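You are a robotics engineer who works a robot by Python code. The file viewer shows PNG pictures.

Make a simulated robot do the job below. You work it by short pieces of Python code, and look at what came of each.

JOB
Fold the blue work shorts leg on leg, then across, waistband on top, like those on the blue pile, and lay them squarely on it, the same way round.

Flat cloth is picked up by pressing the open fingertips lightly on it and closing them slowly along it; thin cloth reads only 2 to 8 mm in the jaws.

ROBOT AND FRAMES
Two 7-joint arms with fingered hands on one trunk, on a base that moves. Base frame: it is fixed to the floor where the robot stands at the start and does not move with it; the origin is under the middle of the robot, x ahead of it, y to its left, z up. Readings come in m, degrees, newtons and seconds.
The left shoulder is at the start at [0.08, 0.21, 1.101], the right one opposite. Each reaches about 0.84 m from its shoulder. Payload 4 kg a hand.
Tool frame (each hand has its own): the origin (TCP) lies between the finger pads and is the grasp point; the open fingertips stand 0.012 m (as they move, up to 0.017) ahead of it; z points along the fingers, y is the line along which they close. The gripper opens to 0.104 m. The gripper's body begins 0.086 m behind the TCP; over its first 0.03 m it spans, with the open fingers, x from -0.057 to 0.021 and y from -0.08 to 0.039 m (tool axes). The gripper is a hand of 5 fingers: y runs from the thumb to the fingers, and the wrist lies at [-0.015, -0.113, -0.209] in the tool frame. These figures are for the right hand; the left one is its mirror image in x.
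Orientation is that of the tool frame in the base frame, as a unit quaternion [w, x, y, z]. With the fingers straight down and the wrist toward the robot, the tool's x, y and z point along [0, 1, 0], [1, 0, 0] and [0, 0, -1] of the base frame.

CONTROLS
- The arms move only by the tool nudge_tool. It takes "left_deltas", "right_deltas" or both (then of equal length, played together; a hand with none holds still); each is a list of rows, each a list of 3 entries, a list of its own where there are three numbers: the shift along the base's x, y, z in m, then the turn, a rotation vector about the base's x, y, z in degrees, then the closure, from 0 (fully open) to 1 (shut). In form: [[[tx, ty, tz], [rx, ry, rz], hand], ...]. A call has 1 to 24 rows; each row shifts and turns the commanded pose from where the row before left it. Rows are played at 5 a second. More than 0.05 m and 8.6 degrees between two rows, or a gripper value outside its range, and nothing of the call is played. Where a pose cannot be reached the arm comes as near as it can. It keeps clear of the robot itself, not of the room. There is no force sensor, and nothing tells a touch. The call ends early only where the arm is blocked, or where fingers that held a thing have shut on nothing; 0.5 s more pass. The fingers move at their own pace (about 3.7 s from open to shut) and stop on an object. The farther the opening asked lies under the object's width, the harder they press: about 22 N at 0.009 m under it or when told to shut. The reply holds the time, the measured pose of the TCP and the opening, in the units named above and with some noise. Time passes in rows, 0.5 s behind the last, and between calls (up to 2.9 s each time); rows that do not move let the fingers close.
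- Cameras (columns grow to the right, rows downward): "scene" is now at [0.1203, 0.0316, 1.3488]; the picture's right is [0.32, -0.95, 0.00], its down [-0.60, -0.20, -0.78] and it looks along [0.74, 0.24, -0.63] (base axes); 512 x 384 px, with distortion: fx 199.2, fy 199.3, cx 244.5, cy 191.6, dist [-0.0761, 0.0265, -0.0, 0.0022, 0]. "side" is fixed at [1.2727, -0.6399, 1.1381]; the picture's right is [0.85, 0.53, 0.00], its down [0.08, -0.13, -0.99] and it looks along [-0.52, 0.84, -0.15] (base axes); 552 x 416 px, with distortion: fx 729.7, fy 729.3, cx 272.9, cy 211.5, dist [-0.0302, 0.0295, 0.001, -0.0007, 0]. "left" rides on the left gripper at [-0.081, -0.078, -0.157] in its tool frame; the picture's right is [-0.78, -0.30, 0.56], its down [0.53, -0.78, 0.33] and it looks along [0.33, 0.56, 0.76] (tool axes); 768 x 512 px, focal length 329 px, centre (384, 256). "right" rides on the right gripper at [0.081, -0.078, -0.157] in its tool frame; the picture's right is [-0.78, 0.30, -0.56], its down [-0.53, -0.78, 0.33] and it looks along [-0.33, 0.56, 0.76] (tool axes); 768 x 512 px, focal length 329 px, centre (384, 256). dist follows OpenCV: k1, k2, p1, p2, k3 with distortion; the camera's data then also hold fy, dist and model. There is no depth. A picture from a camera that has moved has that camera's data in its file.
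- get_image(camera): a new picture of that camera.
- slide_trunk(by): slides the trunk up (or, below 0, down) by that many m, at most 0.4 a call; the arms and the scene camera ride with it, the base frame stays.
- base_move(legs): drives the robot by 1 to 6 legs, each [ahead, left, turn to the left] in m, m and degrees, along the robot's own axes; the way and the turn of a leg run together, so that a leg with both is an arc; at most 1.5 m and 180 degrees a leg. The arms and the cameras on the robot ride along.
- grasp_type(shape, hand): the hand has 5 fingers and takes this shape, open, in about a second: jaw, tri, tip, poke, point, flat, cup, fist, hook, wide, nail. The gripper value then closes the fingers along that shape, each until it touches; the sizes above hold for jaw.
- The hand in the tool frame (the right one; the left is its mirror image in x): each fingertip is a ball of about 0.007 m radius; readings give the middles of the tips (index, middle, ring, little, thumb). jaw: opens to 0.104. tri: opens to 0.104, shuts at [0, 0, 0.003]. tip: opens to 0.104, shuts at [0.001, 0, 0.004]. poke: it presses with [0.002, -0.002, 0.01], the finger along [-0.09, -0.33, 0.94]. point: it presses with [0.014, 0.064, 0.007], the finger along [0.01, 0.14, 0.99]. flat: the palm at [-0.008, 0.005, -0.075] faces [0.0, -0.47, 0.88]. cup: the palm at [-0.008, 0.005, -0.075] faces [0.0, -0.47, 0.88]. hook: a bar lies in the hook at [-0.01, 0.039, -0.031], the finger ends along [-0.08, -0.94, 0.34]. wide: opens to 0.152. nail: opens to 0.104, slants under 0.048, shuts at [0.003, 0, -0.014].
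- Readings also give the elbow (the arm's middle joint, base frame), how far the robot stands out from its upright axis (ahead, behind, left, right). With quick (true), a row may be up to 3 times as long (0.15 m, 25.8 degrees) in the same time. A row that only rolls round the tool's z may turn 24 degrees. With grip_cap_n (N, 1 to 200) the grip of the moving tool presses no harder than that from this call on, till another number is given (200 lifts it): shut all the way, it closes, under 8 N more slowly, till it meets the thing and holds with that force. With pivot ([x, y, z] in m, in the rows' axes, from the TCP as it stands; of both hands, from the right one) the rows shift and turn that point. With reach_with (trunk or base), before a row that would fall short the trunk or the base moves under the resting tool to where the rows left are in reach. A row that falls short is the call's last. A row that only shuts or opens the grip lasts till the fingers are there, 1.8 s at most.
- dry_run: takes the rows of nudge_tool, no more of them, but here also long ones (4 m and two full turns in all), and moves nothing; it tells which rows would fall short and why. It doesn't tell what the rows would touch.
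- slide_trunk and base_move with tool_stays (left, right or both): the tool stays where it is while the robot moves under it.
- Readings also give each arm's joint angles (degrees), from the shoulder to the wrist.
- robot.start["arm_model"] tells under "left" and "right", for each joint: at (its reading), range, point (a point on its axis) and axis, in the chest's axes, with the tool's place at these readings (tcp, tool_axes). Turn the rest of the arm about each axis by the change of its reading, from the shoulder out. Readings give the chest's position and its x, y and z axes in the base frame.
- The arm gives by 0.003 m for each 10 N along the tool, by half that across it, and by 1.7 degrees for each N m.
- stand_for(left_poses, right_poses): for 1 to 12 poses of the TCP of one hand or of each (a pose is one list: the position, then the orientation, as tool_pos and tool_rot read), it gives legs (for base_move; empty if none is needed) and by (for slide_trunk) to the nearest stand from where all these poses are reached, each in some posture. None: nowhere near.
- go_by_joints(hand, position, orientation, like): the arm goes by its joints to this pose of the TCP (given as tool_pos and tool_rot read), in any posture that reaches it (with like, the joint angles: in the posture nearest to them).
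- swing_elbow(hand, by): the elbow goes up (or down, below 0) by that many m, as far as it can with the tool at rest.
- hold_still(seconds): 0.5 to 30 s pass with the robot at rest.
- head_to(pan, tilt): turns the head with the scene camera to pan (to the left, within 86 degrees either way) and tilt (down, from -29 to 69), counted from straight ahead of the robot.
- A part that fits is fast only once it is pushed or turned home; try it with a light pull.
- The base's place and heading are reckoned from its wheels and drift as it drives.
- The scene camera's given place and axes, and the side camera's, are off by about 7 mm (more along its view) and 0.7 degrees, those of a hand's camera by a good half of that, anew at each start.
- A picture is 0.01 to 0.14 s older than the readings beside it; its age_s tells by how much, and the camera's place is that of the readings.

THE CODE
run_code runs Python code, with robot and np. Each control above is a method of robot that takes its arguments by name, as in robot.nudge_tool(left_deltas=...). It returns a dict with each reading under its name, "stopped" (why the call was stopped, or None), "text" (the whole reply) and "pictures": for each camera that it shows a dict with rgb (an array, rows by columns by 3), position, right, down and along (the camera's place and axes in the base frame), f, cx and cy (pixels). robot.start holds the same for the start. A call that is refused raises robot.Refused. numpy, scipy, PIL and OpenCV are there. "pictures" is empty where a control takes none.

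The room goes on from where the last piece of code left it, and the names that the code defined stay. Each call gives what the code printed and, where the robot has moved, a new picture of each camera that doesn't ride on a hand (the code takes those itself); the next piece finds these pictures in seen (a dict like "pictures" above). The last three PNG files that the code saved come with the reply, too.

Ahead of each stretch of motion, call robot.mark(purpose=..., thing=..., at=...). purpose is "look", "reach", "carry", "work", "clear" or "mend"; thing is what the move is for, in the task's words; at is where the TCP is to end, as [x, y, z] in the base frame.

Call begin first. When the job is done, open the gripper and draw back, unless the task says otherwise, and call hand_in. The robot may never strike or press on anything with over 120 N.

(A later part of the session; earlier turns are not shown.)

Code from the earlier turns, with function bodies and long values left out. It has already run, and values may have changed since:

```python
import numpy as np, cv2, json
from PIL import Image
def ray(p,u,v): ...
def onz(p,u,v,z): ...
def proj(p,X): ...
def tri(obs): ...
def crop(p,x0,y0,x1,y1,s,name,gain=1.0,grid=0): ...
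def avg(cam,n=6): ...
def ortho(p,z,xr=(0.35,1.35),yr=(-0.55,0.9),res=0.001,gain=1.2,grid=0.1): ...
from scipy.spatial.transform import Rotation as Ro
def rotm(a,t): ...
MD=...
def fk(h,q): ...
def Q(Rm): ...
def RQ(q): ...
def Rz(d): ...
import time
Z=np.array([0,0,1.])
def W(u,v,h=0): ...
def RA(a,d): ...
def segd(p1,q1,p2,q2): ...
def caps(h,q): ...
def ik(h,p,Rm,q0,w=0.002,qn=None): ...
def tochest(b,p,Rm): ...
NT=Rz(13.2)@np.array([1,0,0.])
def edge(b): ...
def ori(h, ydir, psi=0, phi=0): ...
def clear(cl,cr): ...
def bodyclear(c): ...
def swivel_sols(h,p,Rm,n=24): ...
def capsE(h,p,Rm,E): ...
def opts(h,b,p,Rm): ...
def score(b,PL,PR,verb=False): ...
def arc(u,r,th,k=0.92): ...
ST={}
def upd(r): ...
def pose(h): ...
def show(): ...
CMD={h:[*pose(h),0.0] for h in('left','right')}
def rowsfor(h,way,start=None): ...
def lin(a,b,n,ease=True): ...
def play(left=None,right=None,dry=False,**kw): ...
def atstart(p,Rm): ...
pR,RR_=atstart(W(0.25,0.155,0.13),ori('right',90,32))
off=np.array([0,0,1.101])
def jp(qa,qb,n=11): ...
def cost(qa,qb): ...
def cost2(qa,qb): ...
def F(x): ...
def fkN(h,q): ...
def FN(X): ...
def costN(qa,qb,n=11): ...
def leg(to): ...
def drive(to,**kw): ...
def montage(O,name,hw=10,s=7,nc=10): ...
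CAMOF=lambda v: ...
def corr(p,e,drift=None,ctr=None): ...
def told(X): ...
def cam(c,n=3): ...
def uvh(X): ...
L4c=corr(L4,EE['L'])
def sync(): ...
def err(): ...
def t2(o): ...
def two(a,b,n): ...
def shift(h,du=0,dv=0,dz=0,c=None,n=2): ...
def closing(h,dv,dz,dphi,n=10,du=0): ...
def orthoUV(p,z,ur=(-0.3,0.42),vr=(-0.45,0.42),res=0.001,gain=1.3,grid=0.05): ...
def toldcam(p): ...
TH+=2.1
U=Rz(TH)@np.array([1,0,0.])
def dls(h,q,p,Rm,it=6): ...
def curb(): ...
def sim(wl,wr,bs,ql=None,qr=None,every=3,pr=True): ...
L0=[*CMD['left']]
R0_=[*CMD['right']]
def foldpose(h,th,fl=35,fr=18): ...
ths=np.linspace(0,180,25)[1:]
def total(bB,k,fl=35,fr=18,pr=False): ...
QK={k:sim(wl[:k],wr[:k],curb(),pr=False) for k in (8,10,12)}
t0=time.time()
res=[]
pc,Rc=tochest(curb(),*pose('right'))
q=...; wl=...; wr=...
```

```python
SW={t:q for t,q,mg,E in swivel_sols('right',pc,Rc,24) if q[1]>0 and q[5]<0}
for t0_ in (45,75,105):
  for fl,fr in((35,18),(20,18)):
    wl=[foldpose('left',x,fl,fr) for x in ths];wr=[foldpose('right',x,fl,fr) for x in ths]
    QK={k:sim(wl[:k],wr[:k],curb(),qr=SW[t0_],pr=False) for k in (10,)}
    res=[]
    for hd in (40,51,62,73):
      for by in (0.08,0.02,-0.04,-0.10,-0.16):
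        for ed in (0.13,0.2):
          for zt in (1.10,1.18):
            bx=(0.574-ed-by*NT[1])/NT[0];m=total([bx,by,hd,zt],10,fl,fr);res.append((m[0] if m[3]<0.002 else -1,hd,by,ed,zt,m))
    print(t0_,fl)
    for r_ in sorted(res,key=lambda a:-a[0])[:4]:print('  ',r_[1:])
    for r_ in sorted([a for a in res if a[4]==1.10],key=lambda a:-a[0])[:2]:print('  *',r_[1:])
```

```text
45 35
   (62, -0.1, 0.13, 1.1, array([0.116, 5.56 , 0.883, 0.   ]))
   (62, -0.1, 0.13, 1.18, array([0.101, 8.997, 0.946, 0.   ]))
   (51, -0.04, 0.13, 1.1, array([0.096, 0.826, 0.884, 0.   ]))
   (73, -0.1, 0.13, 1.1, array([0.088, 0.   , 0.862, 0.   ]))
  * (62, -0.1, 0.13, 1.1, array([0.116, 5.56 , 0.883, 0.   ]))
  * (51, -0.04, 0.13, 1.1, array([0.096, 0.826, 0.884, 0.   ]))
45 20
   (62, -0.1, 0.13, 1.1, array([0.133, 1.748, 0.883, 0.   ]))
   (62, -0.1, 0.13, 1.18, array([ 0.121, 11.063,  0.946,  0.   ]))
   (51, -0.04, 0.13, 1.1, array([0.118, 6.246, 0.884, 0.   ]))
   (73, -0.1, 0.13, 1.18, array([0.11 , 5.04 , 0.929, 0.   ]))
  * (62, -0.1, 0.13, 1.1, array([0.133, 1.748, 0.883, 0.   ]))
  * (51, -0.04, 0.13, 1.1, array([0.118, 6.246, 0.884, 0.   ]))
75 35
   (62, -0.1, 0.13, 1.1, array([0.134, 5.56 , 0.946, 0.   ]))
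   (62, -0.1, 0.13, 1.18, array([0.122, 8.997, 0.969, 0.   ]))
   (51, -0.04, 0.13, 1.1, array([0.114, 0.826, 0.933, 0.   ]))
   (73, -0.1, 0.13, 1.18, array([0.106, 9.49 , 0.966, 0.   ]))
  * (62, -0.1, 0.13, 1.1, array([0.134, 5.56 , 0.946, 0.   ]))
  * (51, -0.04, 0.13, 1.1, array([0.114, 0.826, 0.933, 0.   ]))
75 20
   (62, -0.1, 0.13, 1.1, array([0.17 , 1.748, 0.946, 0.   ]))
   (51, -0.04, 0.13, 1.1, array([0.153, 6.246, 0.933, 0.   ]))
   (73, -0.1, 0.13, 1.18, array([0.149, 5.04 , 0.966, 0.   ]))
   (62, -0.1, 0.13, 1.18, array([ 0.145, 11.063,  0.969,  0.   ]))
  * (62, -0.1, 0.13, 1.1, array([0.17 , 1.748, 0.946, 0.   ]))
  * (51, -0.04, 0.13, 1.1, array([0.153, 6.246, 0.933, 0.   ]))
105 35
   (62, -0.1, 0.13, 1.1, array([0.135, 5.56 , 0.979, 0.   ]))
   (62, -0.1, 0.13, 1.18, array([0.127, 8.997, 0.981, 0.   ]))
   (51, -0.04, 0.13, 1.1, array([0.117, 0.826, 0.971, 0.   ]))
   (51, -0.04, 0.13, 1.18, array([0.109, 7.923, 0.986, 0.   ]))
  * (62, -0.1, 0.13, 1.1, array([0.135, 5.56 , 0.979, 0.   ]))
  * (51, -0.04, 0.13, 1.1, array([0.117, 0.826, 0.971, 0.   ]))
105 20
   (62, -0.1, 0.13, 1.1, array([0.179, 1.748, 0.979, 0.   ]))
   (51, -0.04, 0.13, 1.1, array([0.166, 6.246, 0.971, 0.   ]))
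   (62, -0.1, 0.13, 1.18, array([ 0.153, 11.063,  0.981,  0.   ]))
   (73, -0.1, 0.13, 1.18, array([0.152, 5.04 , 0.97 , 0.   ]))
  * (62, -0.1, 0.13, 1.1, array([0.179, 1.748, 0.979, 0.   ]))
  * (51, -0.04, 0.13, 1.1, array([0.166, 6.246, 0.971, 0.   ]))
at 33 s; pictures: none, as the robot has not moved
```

```python
def tochest_(p,Rm):
    A=np.array(ST['chest axes']).T;A=Ro.from_matrix(A).as_matrix();return A.T@(p-np.array(ST['chest position'])),A.T@Rm
def fromchest(p): return np.array(ST['chest axes']).T@p+np.array(ST['chest position'])
wl=[foldpose('left',x,28,18) for x in ths];wr=[foldpose('right',x,28,18) for x in ths]
for k in (4,):
    ql,qr,_=sim(wl[:k],wr[:k],curb(),pr=False);print(qr.round(),uvh(wr[k-1][0]),uvh(wl[k-1][0]))
    pc,Rc=tochest_(*wr[k-1][:2]);SW={t:q for t,q,mg,E in swivel_sols('right',pc,Rc,24) if q[1]>0 and q[5]<0}
    for qa,t in((qr,15),(qr,30),(qr,75),(SW[0],15),(SW[0],30),(SW[-15],15)):
        print(qa[2].round(),t,[np.round((uvh(fromchest(fk('right',qa+(SW[t]-qa)*s)[0]))-uvh(wr[k-1][0]))*1000).tolist() for s in(0,.25,.5,.75,1)])
```

```text
[-13.  62.  50.  50.   5. -65. -97.] [0.253 0.109 0.062] [-0.157  0.239  0.135]
50.0 15 [[-1.0, 2.0, -2.0], [22.0, -5.0, 32.0], [27.0, -5.0, 46.0], [20.0, -1.0, 35.0], [1.0, 0.0, 1.0]]
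50.0 30 [[-1.0, 2.0, -2.0], [30.0, -4.0, 53.0], [36.0, 1.0, 74.0], [24.0, 6.0, 56.0], [1.0, 0.0, 1.0]]
50.0 75 [[-1.0, 2.0, -2.0], [40.0, 27.0, 135.0], [27.0, 61.0, 183.0], [7.0, 66.0, 127.0], [1.0, 0.0, 1.0]]
-0.0 15 [[1.0, 0.0, 1.0], [2.0, 1.0, 4.0], [2.0, 1.0, 4.0], [2.0, 1.0, 4.0], [1.0, 0.0, 1.0]]
-0.0 30 [[1.0, 0.0, 1.0], [4.0, 4.0, 11.0], [4.0, 5.0, 14.0], [3.0, 4.0, 11.0], [1.0, 0.0, 1.0]]
18.0 15 [[1.0, 0.0, 1.0], [5.0, 1.0, 11.0], [7.0, 2.0, 14.0], [5.0, 2.0, 11.0], [1.0, 0.0, 1.0]]
at 33 s; pictures: none, as the robot has not moved
```

```python
FL,FR=28,18
robot.mark(purpose='work',thing='fold the left leg of the blue work shorts onto the right leg',at=W(-0.161,-0.27,0.021).tolist())
tt=[2,6,11,17,23,28,30]
r=play([foldpose('left',x,FL,FR) for x in tt],[foldpose('right',x,FL,FR) for x in tt]);err()
L10=cam('left',2);R10=cam('right',2)
Image.fromarray(np.hstack([L10['rgb'],R10['rgb']])).save('a.png')
```

```text
{"left joints allow a turn about the tool's z of": [100.0, -20.0], "right joints allow a turn about the tool's z of": [80.0, -50.0]}
left uvh [-0.1569, 0.2388, 0.1349] err mm [-0.1 -0.6  0.1] deg [-0.16  0.03  0.  ] w 0.0036
   tips uvh [[-0.1652, 0.2306, 0.1301], [-0.1462, 0.2324, 0.1323], [-0.1581, 0.242, 0.1337]]
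right uvh [0.2516, 0.1058, 0.0634] err mm [ 0.1 -3.   1.2] deg [-0.01  0.09  0.18] w 0.0032
   tips uvh [[0.2469, 0.1171, 0.0577], [0.2638, 0.116, 0.0668], [0.2513, 0.1013, 0.0608]]
at 36 s; pictures: scene, side, a.png
```

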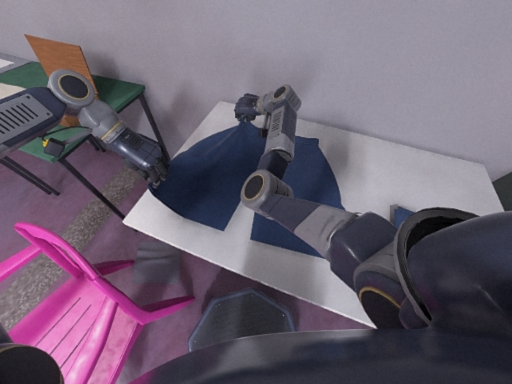

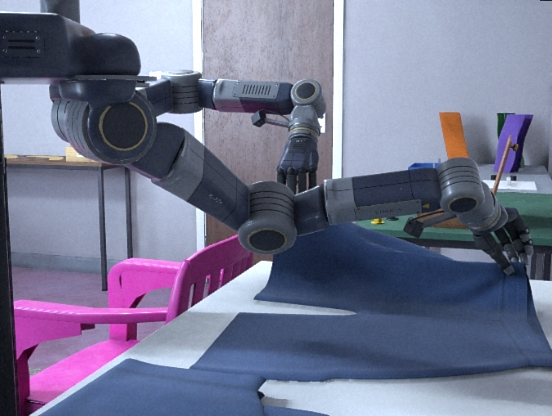

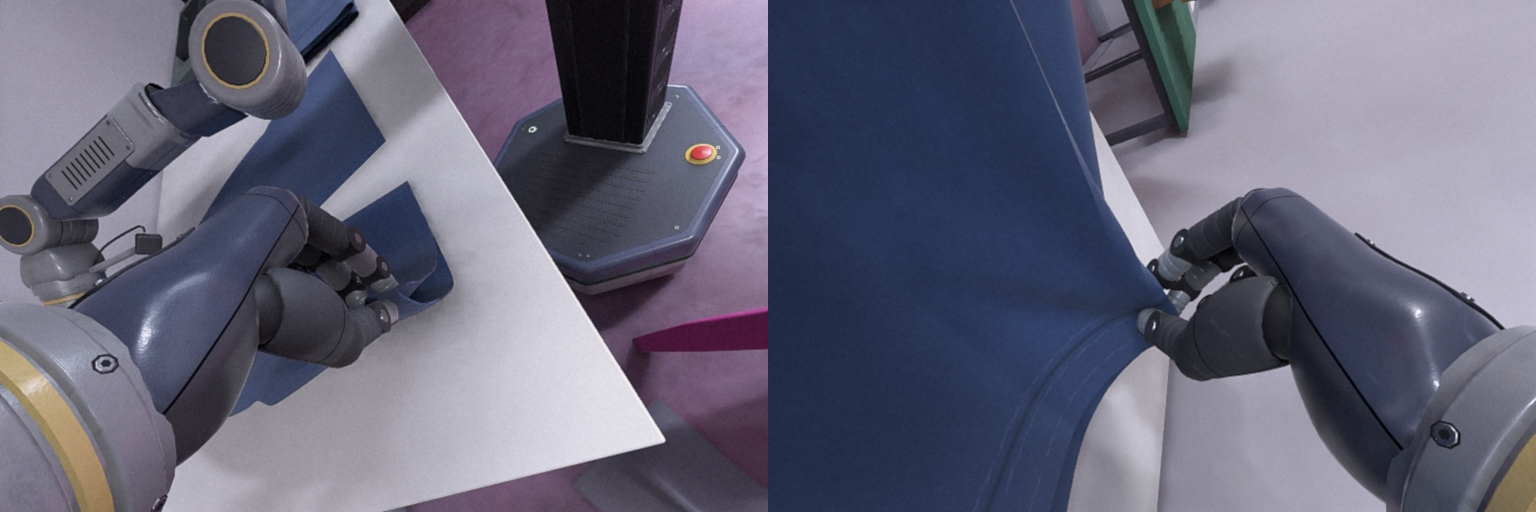

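```python
def swv(h):
    p,Rm=tochest_(*pose(h));sx=1 if h=='right' else -1
    w=p+Rm@np.array([-0.015*sx,-0.1135,-0.209]);s=MD[h]['pt'][1];a=(w-s)/np.linalg.norm(w-s);e1=np.cross(a,Z);e1/=np.linalg.norm(e1);e2=np.cross(a,e1)
    E=fk(h,np.array(ST[h+'_joint angles']))[2][3]-s;return np.degrees(np.arctan2(E@e1,E@e2))
print(swv('right'),ST['right_elbow'])
r=upd(robot.swing_elbow(hand='right',by=-0.045));print(swv('right'),ST['right_elbow'],ST['right_joint angles']);err()
print([l for l in r['text'].split('\n') if l.split(':')[0] not in robot.start])
```

```text
-44.64557899245967 [0.658, 0.333, 0.948]
-10.481127958651566 [0.707, 0.272, 0.907] [1.3, 53.7, 13.1, 52.8, 28.1, -62.4, -81.4]
left uvh [-0.1569, 0.2384, 0.1348] err mm [ 0.  -0.9  0. ] deg [-0.16  0.03  0.  ] w 0.0036
   tips uvh [[-0.1652, 0.2303, 0.13], [-0.1462, 0.2321, 0.1322], [-0.1581, 0.2416, 0.1336]]
right uvh [0.2514, 0.1056, 0.0636] err mm [ 0.  -3.3  1.4] deg [-0.1   0.09  0.05] w 0.0032
   tips uvh [[0.2468, 0.1169, 0.0579], [0.2636, 0.1157, 0.0669], [0.251, 0.101, 0.061]]
[]
at 37 s; pictures: scene, side
```

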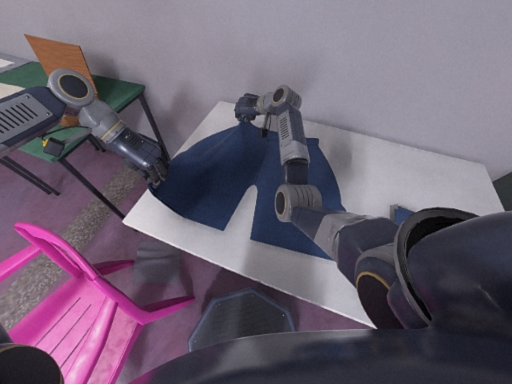

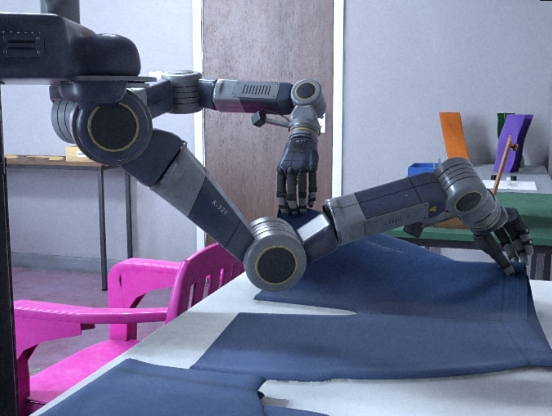

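```python
pc,Rc=tochest_(*pose('right'));SW={t:q for t,q,mg,E in swivel_sols('right',pc,Rc,24) if q[1]>0 and q[5]<0}
try:
    r=upd(robot.go_by_joints(hand='right',position=CMD['right'][0].tolist(),orientation=Q(CMD['right'][1]),like=SW[15].tolist()))
    print(swv('right'),ST['right_elbow'],ST['right_joint angles'])
    if swv('right')>6:
        r=upd(robot.swing_elbow(hand='right',by=0.125));print(swv('right'),ST['right_elbow'],ST['right_joint angles'])
except robot.Refused as e: print('refused',e)
err()
```

```text
15.139554596988576 [0.754, 0.225, 0.911] [14.9, 54.5, -18.1, 52.0, 45.6, -55.0, -70.9]
82.28170387074087 [0.846, 0.163, 1.034] [33.3, 77.1, -87.7, 51.9, 97.0, -28.1, -57.5]
left uvh [-0.1569, 0.2384, 0.135] err mm [ 0.1 -0.9  0.2] deg [-0.16  0.03  0.  ] w 0.0036
   tips uvh [[-0.1651, 0.2303, 0.1302], [-0.1461, 0.2321, 0.1324], [-0.158, 0.2416, 0.1338]]
right uvh [0.2529, 0.1079, 0.0624] err mm [ 0.6 -0.6  0.2] deg [-0.19 -0.03  0.  ] w 0.0032
   tips uvh [[0.2483, 0.1192, 0.0566], [0.2646, 0.118, 0.0666], [0.2526, 0.1033, 0.0598]]
at 41 s; pictures: scene, side
```

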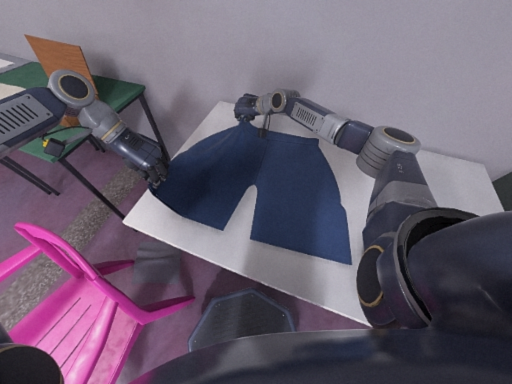

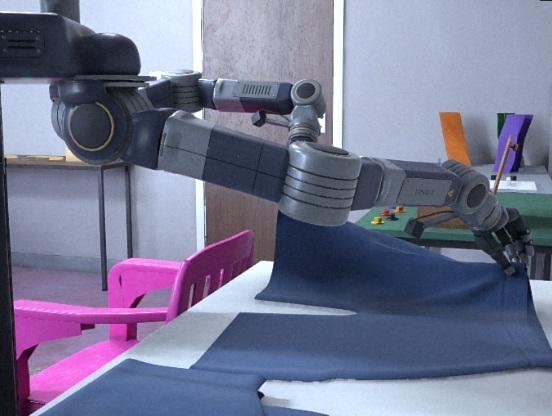

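```python
t1=[34,41,48,55,62,69,75,79,80];t2_=[82,87,94,101,108,115,122,129,136,143,150,156,162,167,171,174]
wl1=[foldpose('left',x,FL,FR) for x in t1];wr1=[foldpose('right',x,FL,FR) for x in t1]
wl2=[foldpose('left',x,FL,FR) for x in t2_+[180]];wr2=[foldpose('right',x,FL,FR) for x in t2_+[180]]
qa,qb,m=sim(wl1,wr1,curb(),every=4);print(m)
def tot(bB,pr=False):
    b0=np.array(curb());bs=[b0+(np.array(bB)-b0)*s for s in np.linspace(0,1,6)[1:]]
    ql,qr,m2=sim([wl1[-1]]*5,[wr1[-1]]*5,bs,qa,qb,2,pr);ql,qr,m3=sim(wl2[::2],wr2[::2],bB,ql,qr,1,pr)
    return np.r_[np.minimum(m2,m3)[:3],max(m2[3],m3[3])]
res=[]
for hd in (46,51,56,62):
  for by in (0.02,-0.02,-0.06,-0.10):
    for ed in (0.13,0.16,0.19):
        bx=(0.574-ed-by*NT[1])/NT[0];m=tot([bx,by,hd,1.101]);res.append((min(m[0],m[1]/80) if m[3]<0.002 else -1,hd,by,round(bx,3),ed,m))
for r_ in sorted(res,key=lambda a:-a[0])[:10]:print('  ',r_[1:])
b=sorted(res,key=lambda a:-a[0])[0];tot([b[3],b[2],b[1],1.101],True)
print('column corners',[np.round(Rz(-51)@(onz(L4c,u_,v_,0.26)-np.array([0.35,0.161,0])),3) for u_,v_ in((568,135),(637,143),(661,110))])
```

```text
0 [ 37. 100. -94.  76. 136. -85. -86.] [ 33.  77. -87.  52.  97. -28. -58.] clear 0.269 elbz 1.16 1.03 err 0.000 0.000
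4 [ 29. 113. -88.  83. 141. -82. -67.] [ 43.  78. -85.  60. 100. -31. -60.] clear 0.253 elbz 1.22 1.04 err 0.000 0.000
8 [ 17. 119. -88.  84. 142. -79. -55.] [ 49.  77. -82.  64. 103. -34. -64.] clear 0.238 elbz 1.25 1.03 err 0.000 0.000
[0.238 4.609 1.031 0.   ]
   (62, -0.06, np.float64(0.408), 0.19, array([0.107, 6.627, 0.935, 0.   ]))
   (62, -0.1, np.float64(0.48), 0.13, array([0.16 , 6.522, 0.954, 0.   ]))
   (62, -0.06, np.float64(0.439), 0.16, array([0.121, 6.421, 0.936, 0.   ]))
   (56, -0.06, np.float64(0.408), 0.19, array([0.11 , 6.395, 0.941, 0.   ]))
   (62, -0.02, np.float64(0.399), 0.19, array([0.084, 6.34 , 0.93 , 0.   ]))
   (56, -0.1, np.float64(0.48), 0.13, array([0.159, 6.297, 0.95 , 0.   ]))
   (62, -0.06, np.float64(0.47), 0.13, array([0.131, 6.221, 0.949, 0.   ]))
   (56, -0.06, np.float64(0.439), 0.16, array([0.13 , 6.19 , 0.938, 0.   ]))
   (62, -0.02, np.float64(0.43), 0.16, array([0.094, 6.127, 0.931, 0.   ]))
   (56, -0.02, np.float64(0.399), 0.19, array([0.093, 6.103, 0.934, 0.   ]))
0 [ 19. 117. -89.  79. 141. -84. -62.] [ 46.  78. -84.  61. 101. -31. -60.] clear 0.241 elbz 1.24 1.04 err 0.000 0.000
2 [ 18. 114. -90.  66. 139. -94. -76.] [ 37.  80. -84.  51.  99. -28. -55.] clear 0.241 elbz 1.22 1.05 err 0.000 0.000
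4 [  10.  110.  -94.   43.  134. -105.  -92.] [ 25.  81. -81.  33. 101. -28. -59.] clear 0.241 elbz 1.21 1.05 err 0.000 0.000
0 [  10.  111.  -94.   45.  135. -104.  -91.] [ 26.  81. -82.  34. 101. -28. -59.] clear 0.240 elbz 1.21 1.05 err 0.000 0.000
1 [  9. 113. -93.  54. 136. -99. -82.] [ 32.  80. -82.  41. 101. -27. -58.] clear 0.232 elbz 1.22 1.05 err 0.000 0.000
2 [  5. 114. -94.  63. 135. -92. -72.] [ 38.  78. -82.  48. 101. -27. -59.] clear 0.222 elbz 1.23 1.04 err 0.000 0.000
3 [ -1. 114. -96.  68. 133. -85. -64.] [ 44.  75. -81.  52. 102. -26. -62.] clear 0.199 elbz 1.23 1.02 err 0.000 0.000
4 [  -9.  112. -100.   71.  130.  -79.  -57.] [ 48.  72. -79.  54. 103. -26. -68.] clear 0.161 elbz 1.22 1.00 err 0.000 0.000
5 [ -16.  109. -105.   72.  126.  -73.  -52.] [ 50.  67. -77.  55. 106. -27. -75.] clear 0.130 elbz 1.20 0.98 err 0.000 0.000
6 [ -21.  105. -109.   71.  122.  -68.  -49.] [ 51.  63. -74.  54. 108. -27. -81.] clear 0.117 elbz 1.18 0.96 err 0.000 0.000
7 [ -24.  101. -112.   70.  120.  -65.  -48.] [ 51.  61. -72.  53. 110. -28. -86.] clear 0.110 elbz 1.17 0.95 err 0.000 0.000
8 [ -27.   98. -115.   68.  117.  -62.  -47.] [ 50.  58. -69.  51. 112. -28. -92.] clear 0.106 elbz 1.15 0.94 err 0.000 0.000
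column corners [array([-0.068, -0.079,  0.26 ]), array([-0.073,  0.08 ,  0.26 ]), array([-0.166,  0.088,  0.26 ])]
at 41 s; pictures: none, as the robot has not moved
```

```python
bB=[0.454,-0.08,56,1.101];print(tot(bB))
r=play(wl1,wr1);err()
if not r['stopped'] and ST['left_width']>0.001 and ST['right_width']>0.001:
    S11=cam('scene',2)
    r=drive(bB,tool_stays='both');err();show()
    S12=cam('scene',4);D12=toldcam(cam('side',3))
    Image.fromarray(np.hstack([orthoUV(S11,0.785),orthoUV(S12,0.785)])).save('a.png')
```

```text
[0.143 6.276 0.942 0.   ]
{"left joints allow a turn about the tool's z of": [50.0, -10.0], "right joints allow a turn about the tool's z of": [10.0, -90.0]}
left uvh [-0.1584, 0.0468, 0.256] err mm [-0.2 -0.3  0.7] deg [ 0.04 -0.11 -0.07] w 0.0036
   tips uvh [[-0.1666, 0.0394, 0.2501], [-0.1476, 0.0409, 0.2526], [-0.1596, 0.0501, 0.2553]]
right uvh [0.2518, 0.0211, 0.1149] err mm [-0.1 -0.2 -0.8] deg [-0.03  0.28 -0.13] w 0.0032
   tips uvh [[0.2472, 0.0329, 0.1102], [0.2636, 0.0307, 0.12], [0.2515, 0.0168, 0.1119]]
leg [-0.13171037235850824, -0.22712675689310372, 5.0]
left uvh [-0.1606, 0.0481, 0.2552] err mm [-2.7  0.1 -0.1] deg [-0.11  0.1  -0.05] w 0.0036
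   tips uvh [[-0.1688, 0.0407, 0.2494], [-0.1499, 0.0421, 0.2518], [-0.1618, 0.0514, 0.2545]]
right uvh [0.2509, 0.0236, 0.1152] err mm [-1.9  1.8 -0.5] deg [-0.03  0.28 -0.13] w 0.0032
   tips uvh [[0.2462, 0.0354, 0.1105], [0.2626, 0.0332, 0.1203], [0.2505, 0.0193, 0.1122]]
left [0.6037, 0.424, 1.0372] w 0.0036 q [29.0, 104.1, -76.1, 58.0, 123.6, -110.0, -86.1] elb [0.327, 0.396, 1.169]
   tips tool [[-0.0079, 0.0086, 0.0045], [0.011, 0.006, 0.0023], [0.0266, 0.003, 0.001], [-0.0013, -0.0031, 0.0013]]  z [1.0314, 1.0338, 1.0354, 1.0474, 1.0365]
right [0.9969, 0.5477, 0.8972] w 0.0032 q [11.7, 82.9, -84.7, 29.1, 99.2, -25.8, -51.7] elb [0.897, 0.065, 1.061]
   tips tool [[0.0084, 0.0096, 0.0045], [-0.0107, 0.0112, 0.0041], [-0.0279, 0.0042, -0.001], [0.0009, -0.005, 0.0012]]  z [0.8925, 0.9023, 0.9124, 0.9279, 0.8942]
base [0.4507, -0.0772, 56.2] chest [0.4542, -0.0758, 1.1004] t 51.1
at 52 s; pictures: scene, side, a.png
```

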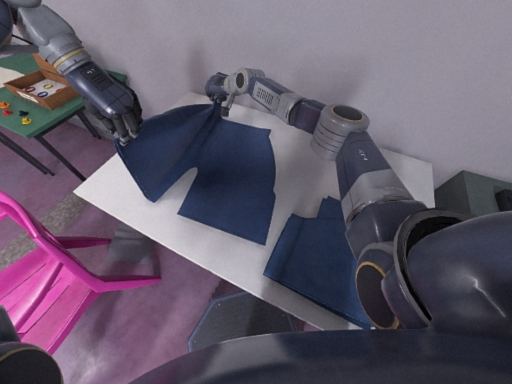

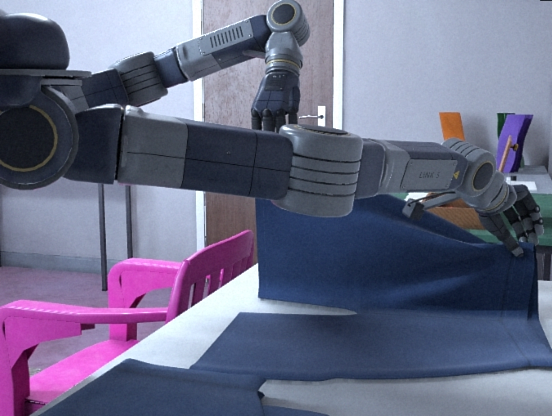

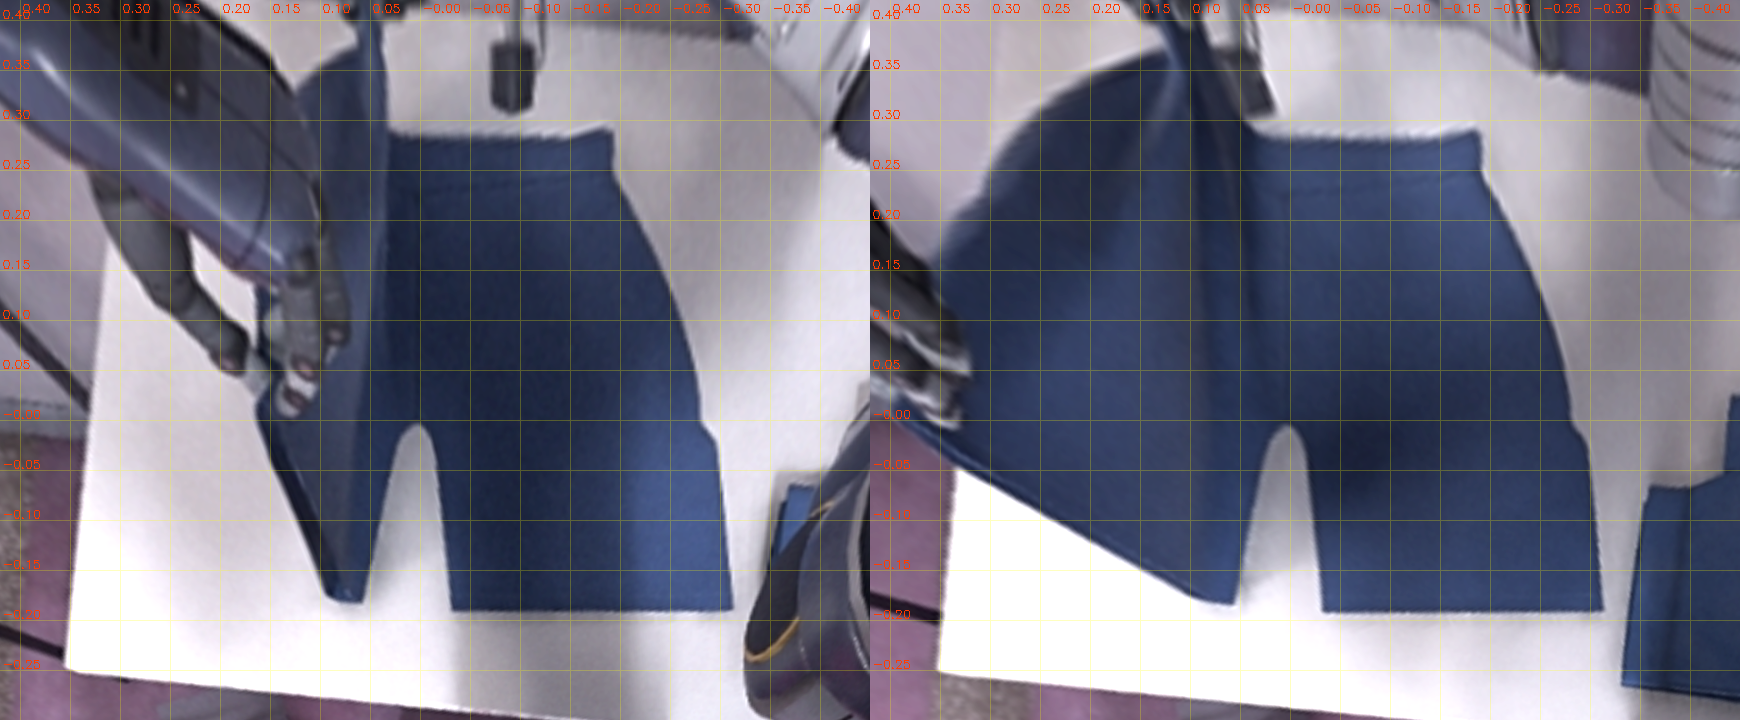

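```python
L12=cam('left',3);R12=cam('right',3)
crop(L12,280,150,580,420,3,'a.png',1.7,20);crop(R12,200,150,520,480,3,'b.png',1.7,20);crop(S12,90,80,290,250,6,'c.png',1.8,10)
```

```text
at 53 s; pictures: a.png, b.png, c.png
```

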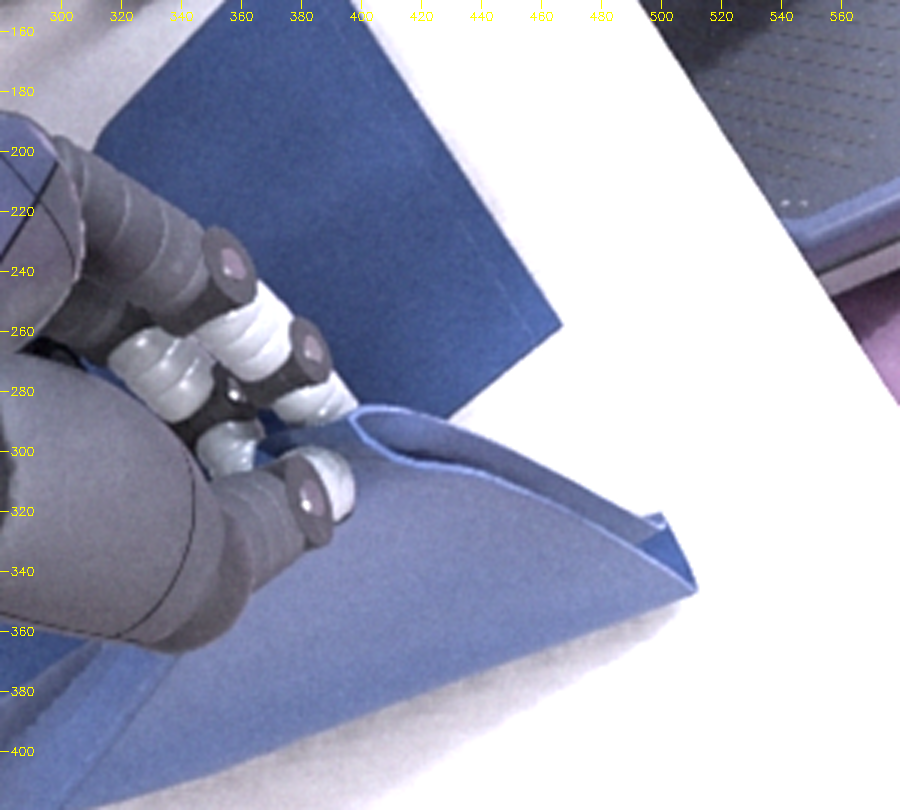

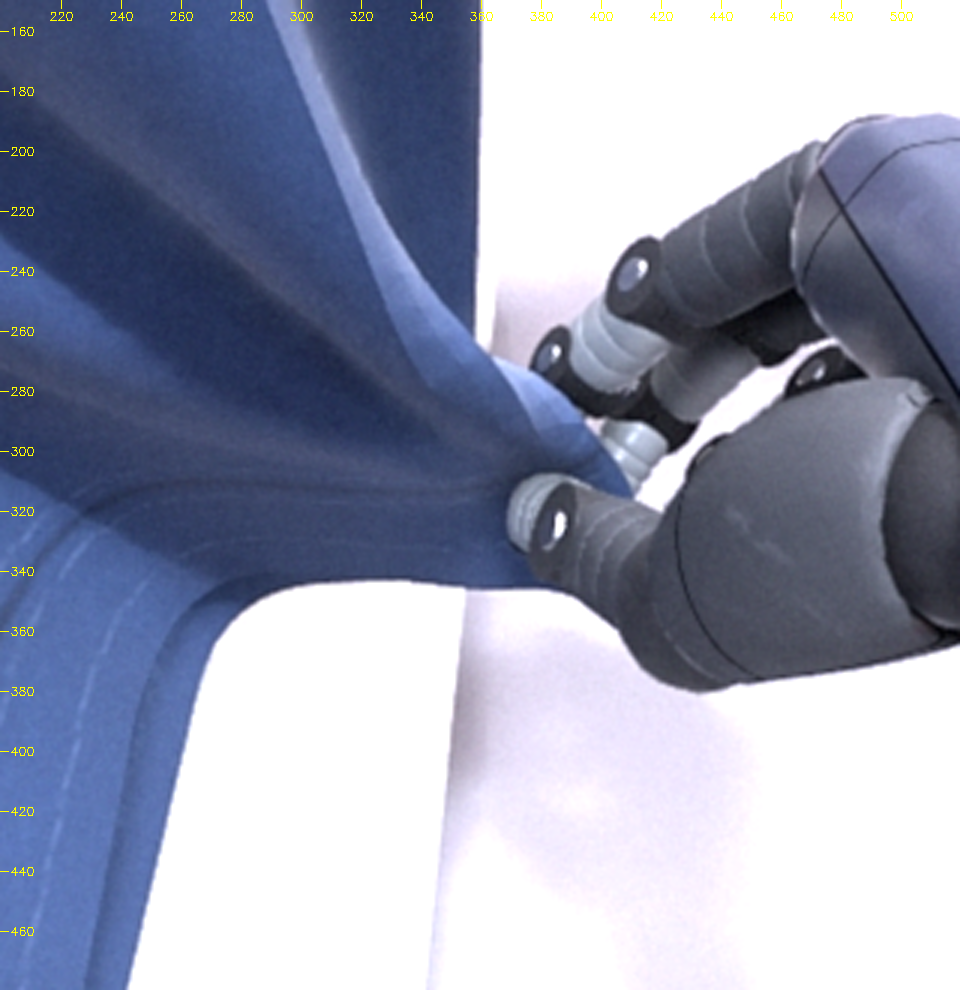

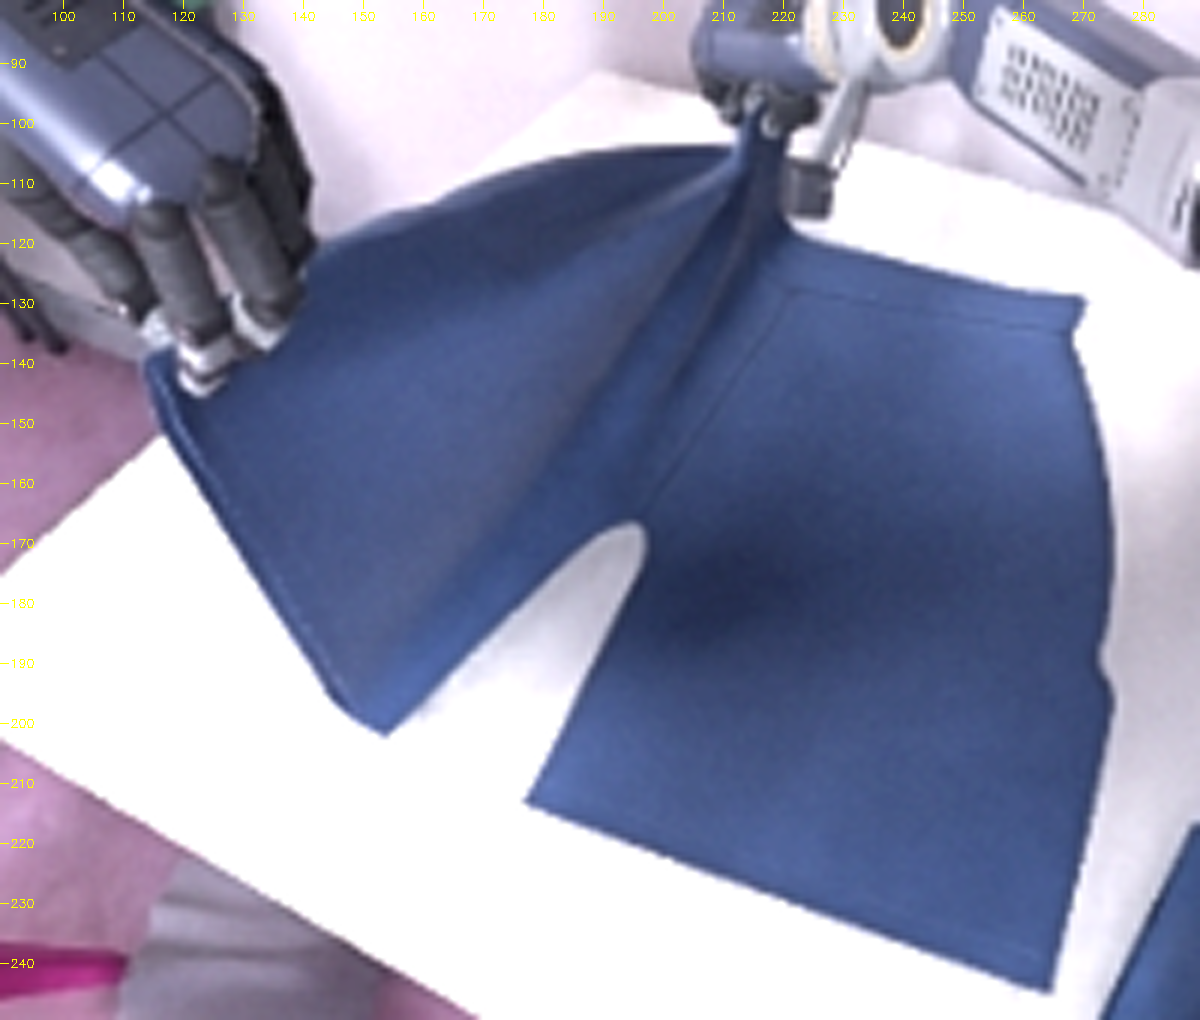

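```python
def fp2(h,th):
    s=th/180;t=np.radians(th)
    if h=='left':
        r=np.interp(th,[80,84,88,94,105,135,160,180],[0.26,0.283,0.293,0.292,0.284,0.282,0.292,0.297]);u=-0.160;Rm=RA(U,FL*s)@L0[1];h1=0.018
    else:
        r=np.interp(th,[80,86,100,135,180],[0.117,0.122,0.122,0.122,0.124]);u=0.251;Rm=RA(U,FR*s)@R0_[1];h1=0.020
    hh=r*np.sin(t);hh=np.hypot(hh,h1*np.clip((th-100)/80,0,1))
    return (W(u,r*np.cos(t),hh),Rm,1.0)
tt=[81.5,84,87,91,96,102,108,114,120,126,132,138,144,150,155,160,164,167,169]
wl=[fp2('left',x) for x in tt];wr=[fp2('right',x) for x in tt]
print(sim(wl,wr,curb(),every=4)[2]);print(uvh(wl[-1][0]),uvh(wr[-1][0]))
d=play(wl,wr,dry=True)
if 'every row is in reach' in d['text']:
    r=play(wl,wr);err();show()
    S13=cam('scene',4);L13=cam('left',2);R13=cam('right',2)
    Image.fromarray(np.hstack([L13['rgb'],R13['rgb']])).save('a.png');crop(S13,140,80,340,270,5,'c.png',1.8,10)
    Image.fromarray(np.hstack([orthoUV(S13,0.787),orthoUV(L13,0.787)])).save('b.png')
```

```text
0 [  28.  105.  -76.   58.  124. -110.  -85.] [ 12.  83. -85.  30.  99. -26. -52.] clear 0.245 elbz 1.17 1.06 err 0.000 0.000
4 [  25.  109.  -74.   67.  127. -106.  -72.] [ 21.  83. -87.  41.  97. -24. -47.] clear 0.245 elbz 1.19 1.06 err 0.000 0.000
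8 [ 17. 108. -78.  81. 125. -93. -56.] [ 31.  79. -88.  52.  96. -21. -48.] clear 0.213 elbz 1.19 1.04 err 0.000 0.000
12 [  3. 105. -88.  87. 117. -80. -43.] [ 38.  72. -85.  56.  99. -19. -58.] clear 0.163 elbz 1.18 1.01 err 0.000 0.000
16 [ -8.  98. -99.  87. 108. -71. -36.] [ 41.  64. -79.  55. 104. -20. -73.] clear 0.130 elbz 1.15 0.96 err 0.000 0.000
18 [ -10.   96. -101.   86.  105.  -69.  -35.] [ 41.  62. -77.  55. 105. -20. -77.] clear 0.126 elbz 1.14 0.95 err 0.000 0.000
[0.126 3.968 0.954 0.   ]
[-0.16  -0.289  0.058] [ 0.251 -0.121  0.029]
every row is in reach
left fingertips at the last pose, as now bent (base frame): [[0.717, 0.099, 0.833], [0.734, 0.107, 0.836], [0.749, 0.114, 0.838], [0.765, 0.112, 0.849], [0.72, 0.11, 0.841]]
right fingertips at the last pose, as now bent (base frame): [[1.038, 0.422, 0.808], [1.055, 0.424, 0.818], [1.071, 0.417, 0.825], [1.079, 0.412, 0.841], [1.048, 0.408, 0.808]]
{"left joints allow a turn about the tool's z of": [110.0, -140.0], "right joints allow a turn about the tool's z of": [0.0, -70.0]}
left uvh [-0.1624, -0.2891, 0.058] err mm [-2.2 -1.1 -0.3] deg [0.08 0.37 0.1 ] w 0.0029
   tips uvh [[-0.1707, -0.2949, 0.0506], [-0.1519, -0.294, 0.0519], [-0.1636, -0.2857, 0.0581]]
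right uvh [0.2494, -0.1204, 0.028] err mm [-1.8  0.2 -1.2] deg [-0.14  0.58 -0.07] w 0.0031
   tips uvh [[0.2439, -0.1066, 0.0258], [0.2611, -0.1117, 0.0344], [0.2491, -0.1232, 0.0241]]
left [0.7221, 0.1083, 0.84] w 0.0029 q [-10.5, 96.6, -101.5, 86.0, 105.9, -68.9, -34.3] elb [0.516, 0.33, 1.137]
   tips tool [[-0.0079, 0.0086, 0.0045], [0.0108, 0.0066, 0.0035], [0.0266, 0.003, 0.001], [-0.0013, -0.0031, 0.0013]]  z [0.8326, 0.8339, 0.8373, 0.8477, 0.8401]
right [1.0468, 0.4126, 0.81] w 0.0031 q [41.1, 61.7, -77.0, 55.6, 103.0, -20.5, -74.2] elb [0.929, -0.08, 0.953]
   tips tool [[0.0093, 0.0111, 0.0042], [-0.0107, 0.0112, 0.0041], [-0.0279, 0.0042, -0.001], [0.0012, -0.0042, 0.0019]]  z [0.8078, 0.8164, 0.8246, 0.8392, 0.8061]
base [0.4507, -0.0772, 56.2] chest [0.4553, -0.0778, 1.0987] t 57.3
at 58 s; pictures: scene, side, a.png, c.png, b.png
```

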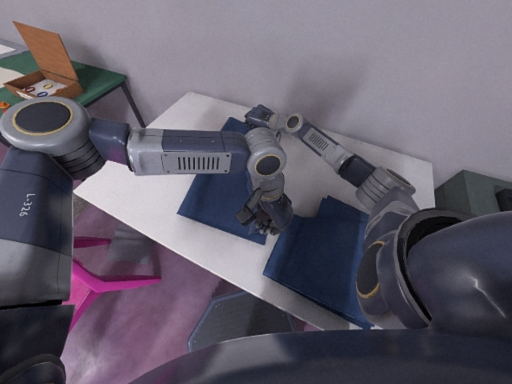

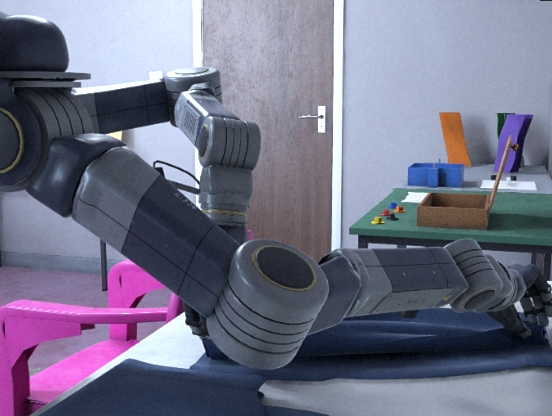

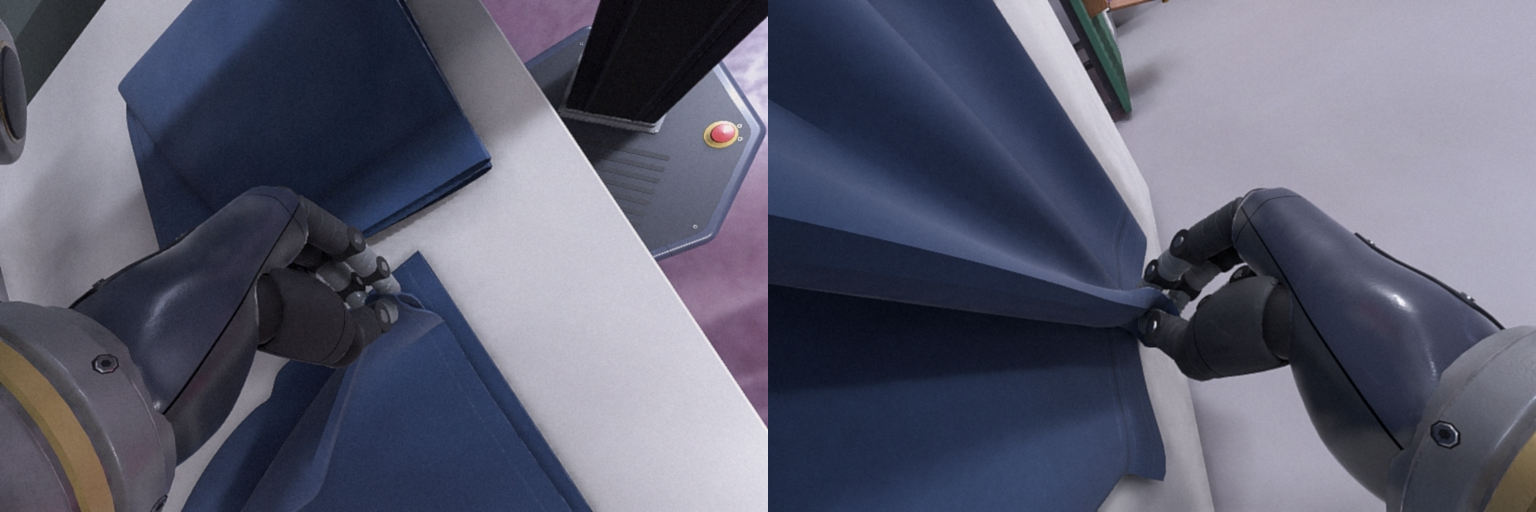

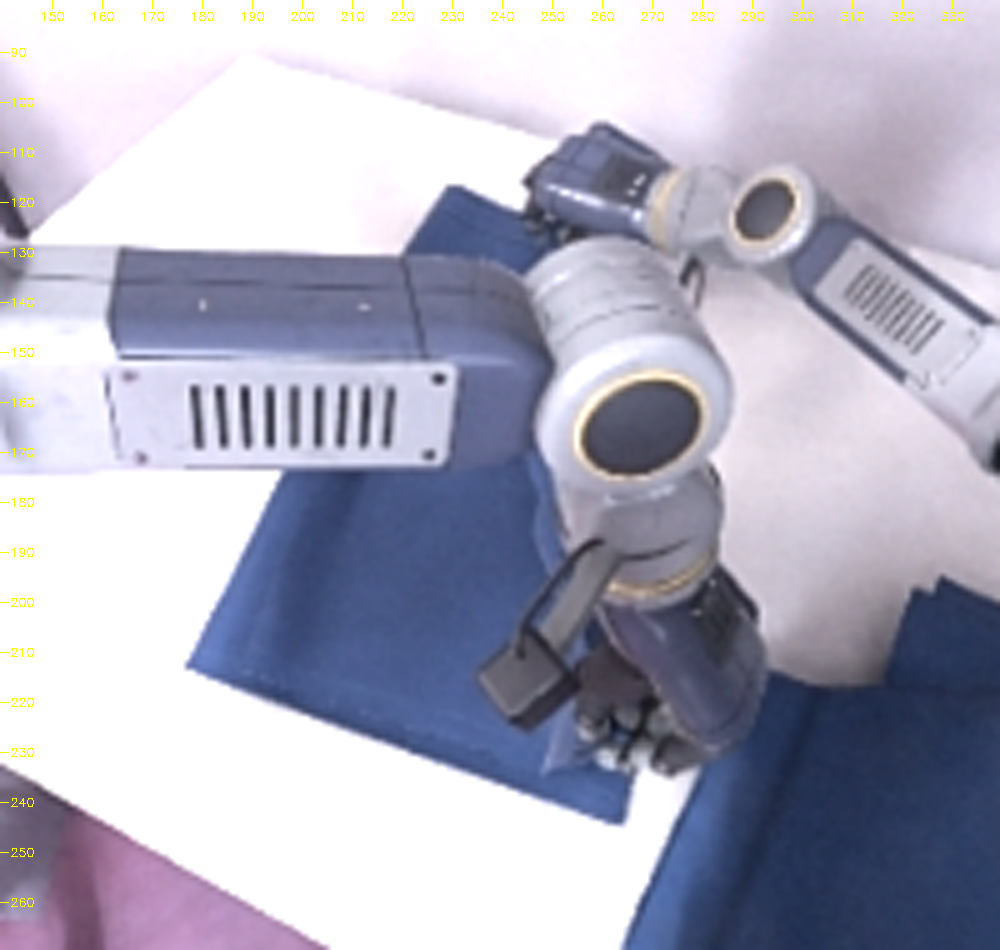

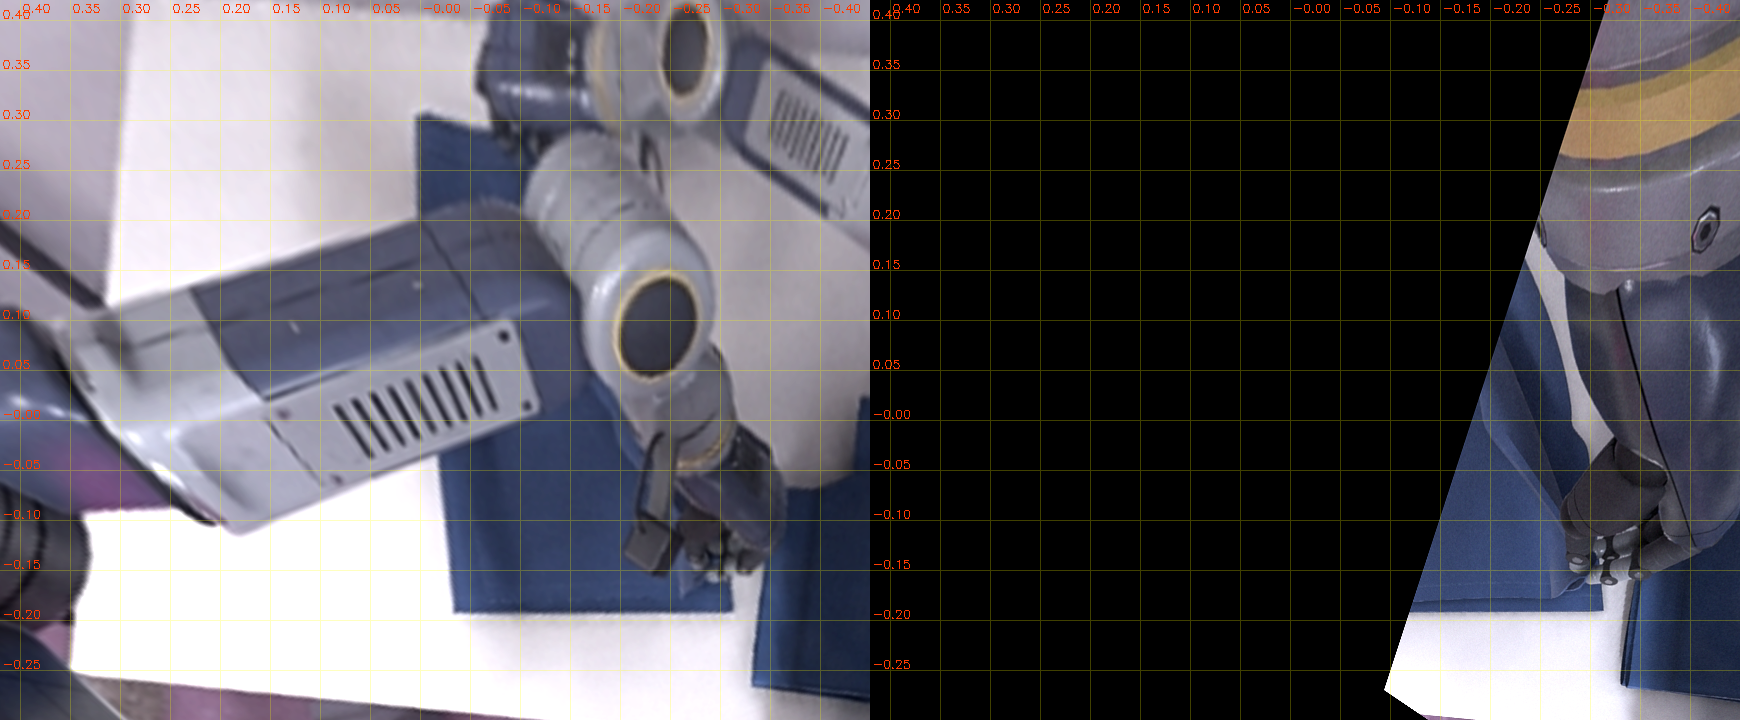

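```python
crop(R13,0,0,520,512,2,'a.png',2.0,40);crop(L13,160,220,600,512,3,'b.png',2.2,20)
D13=toldcam(cam('side',4));crop(D13,160,270,552,416,4,'c.png',1.8,20)
```

```text
at 58 s; pictures: a.png, b.png, c.png
```

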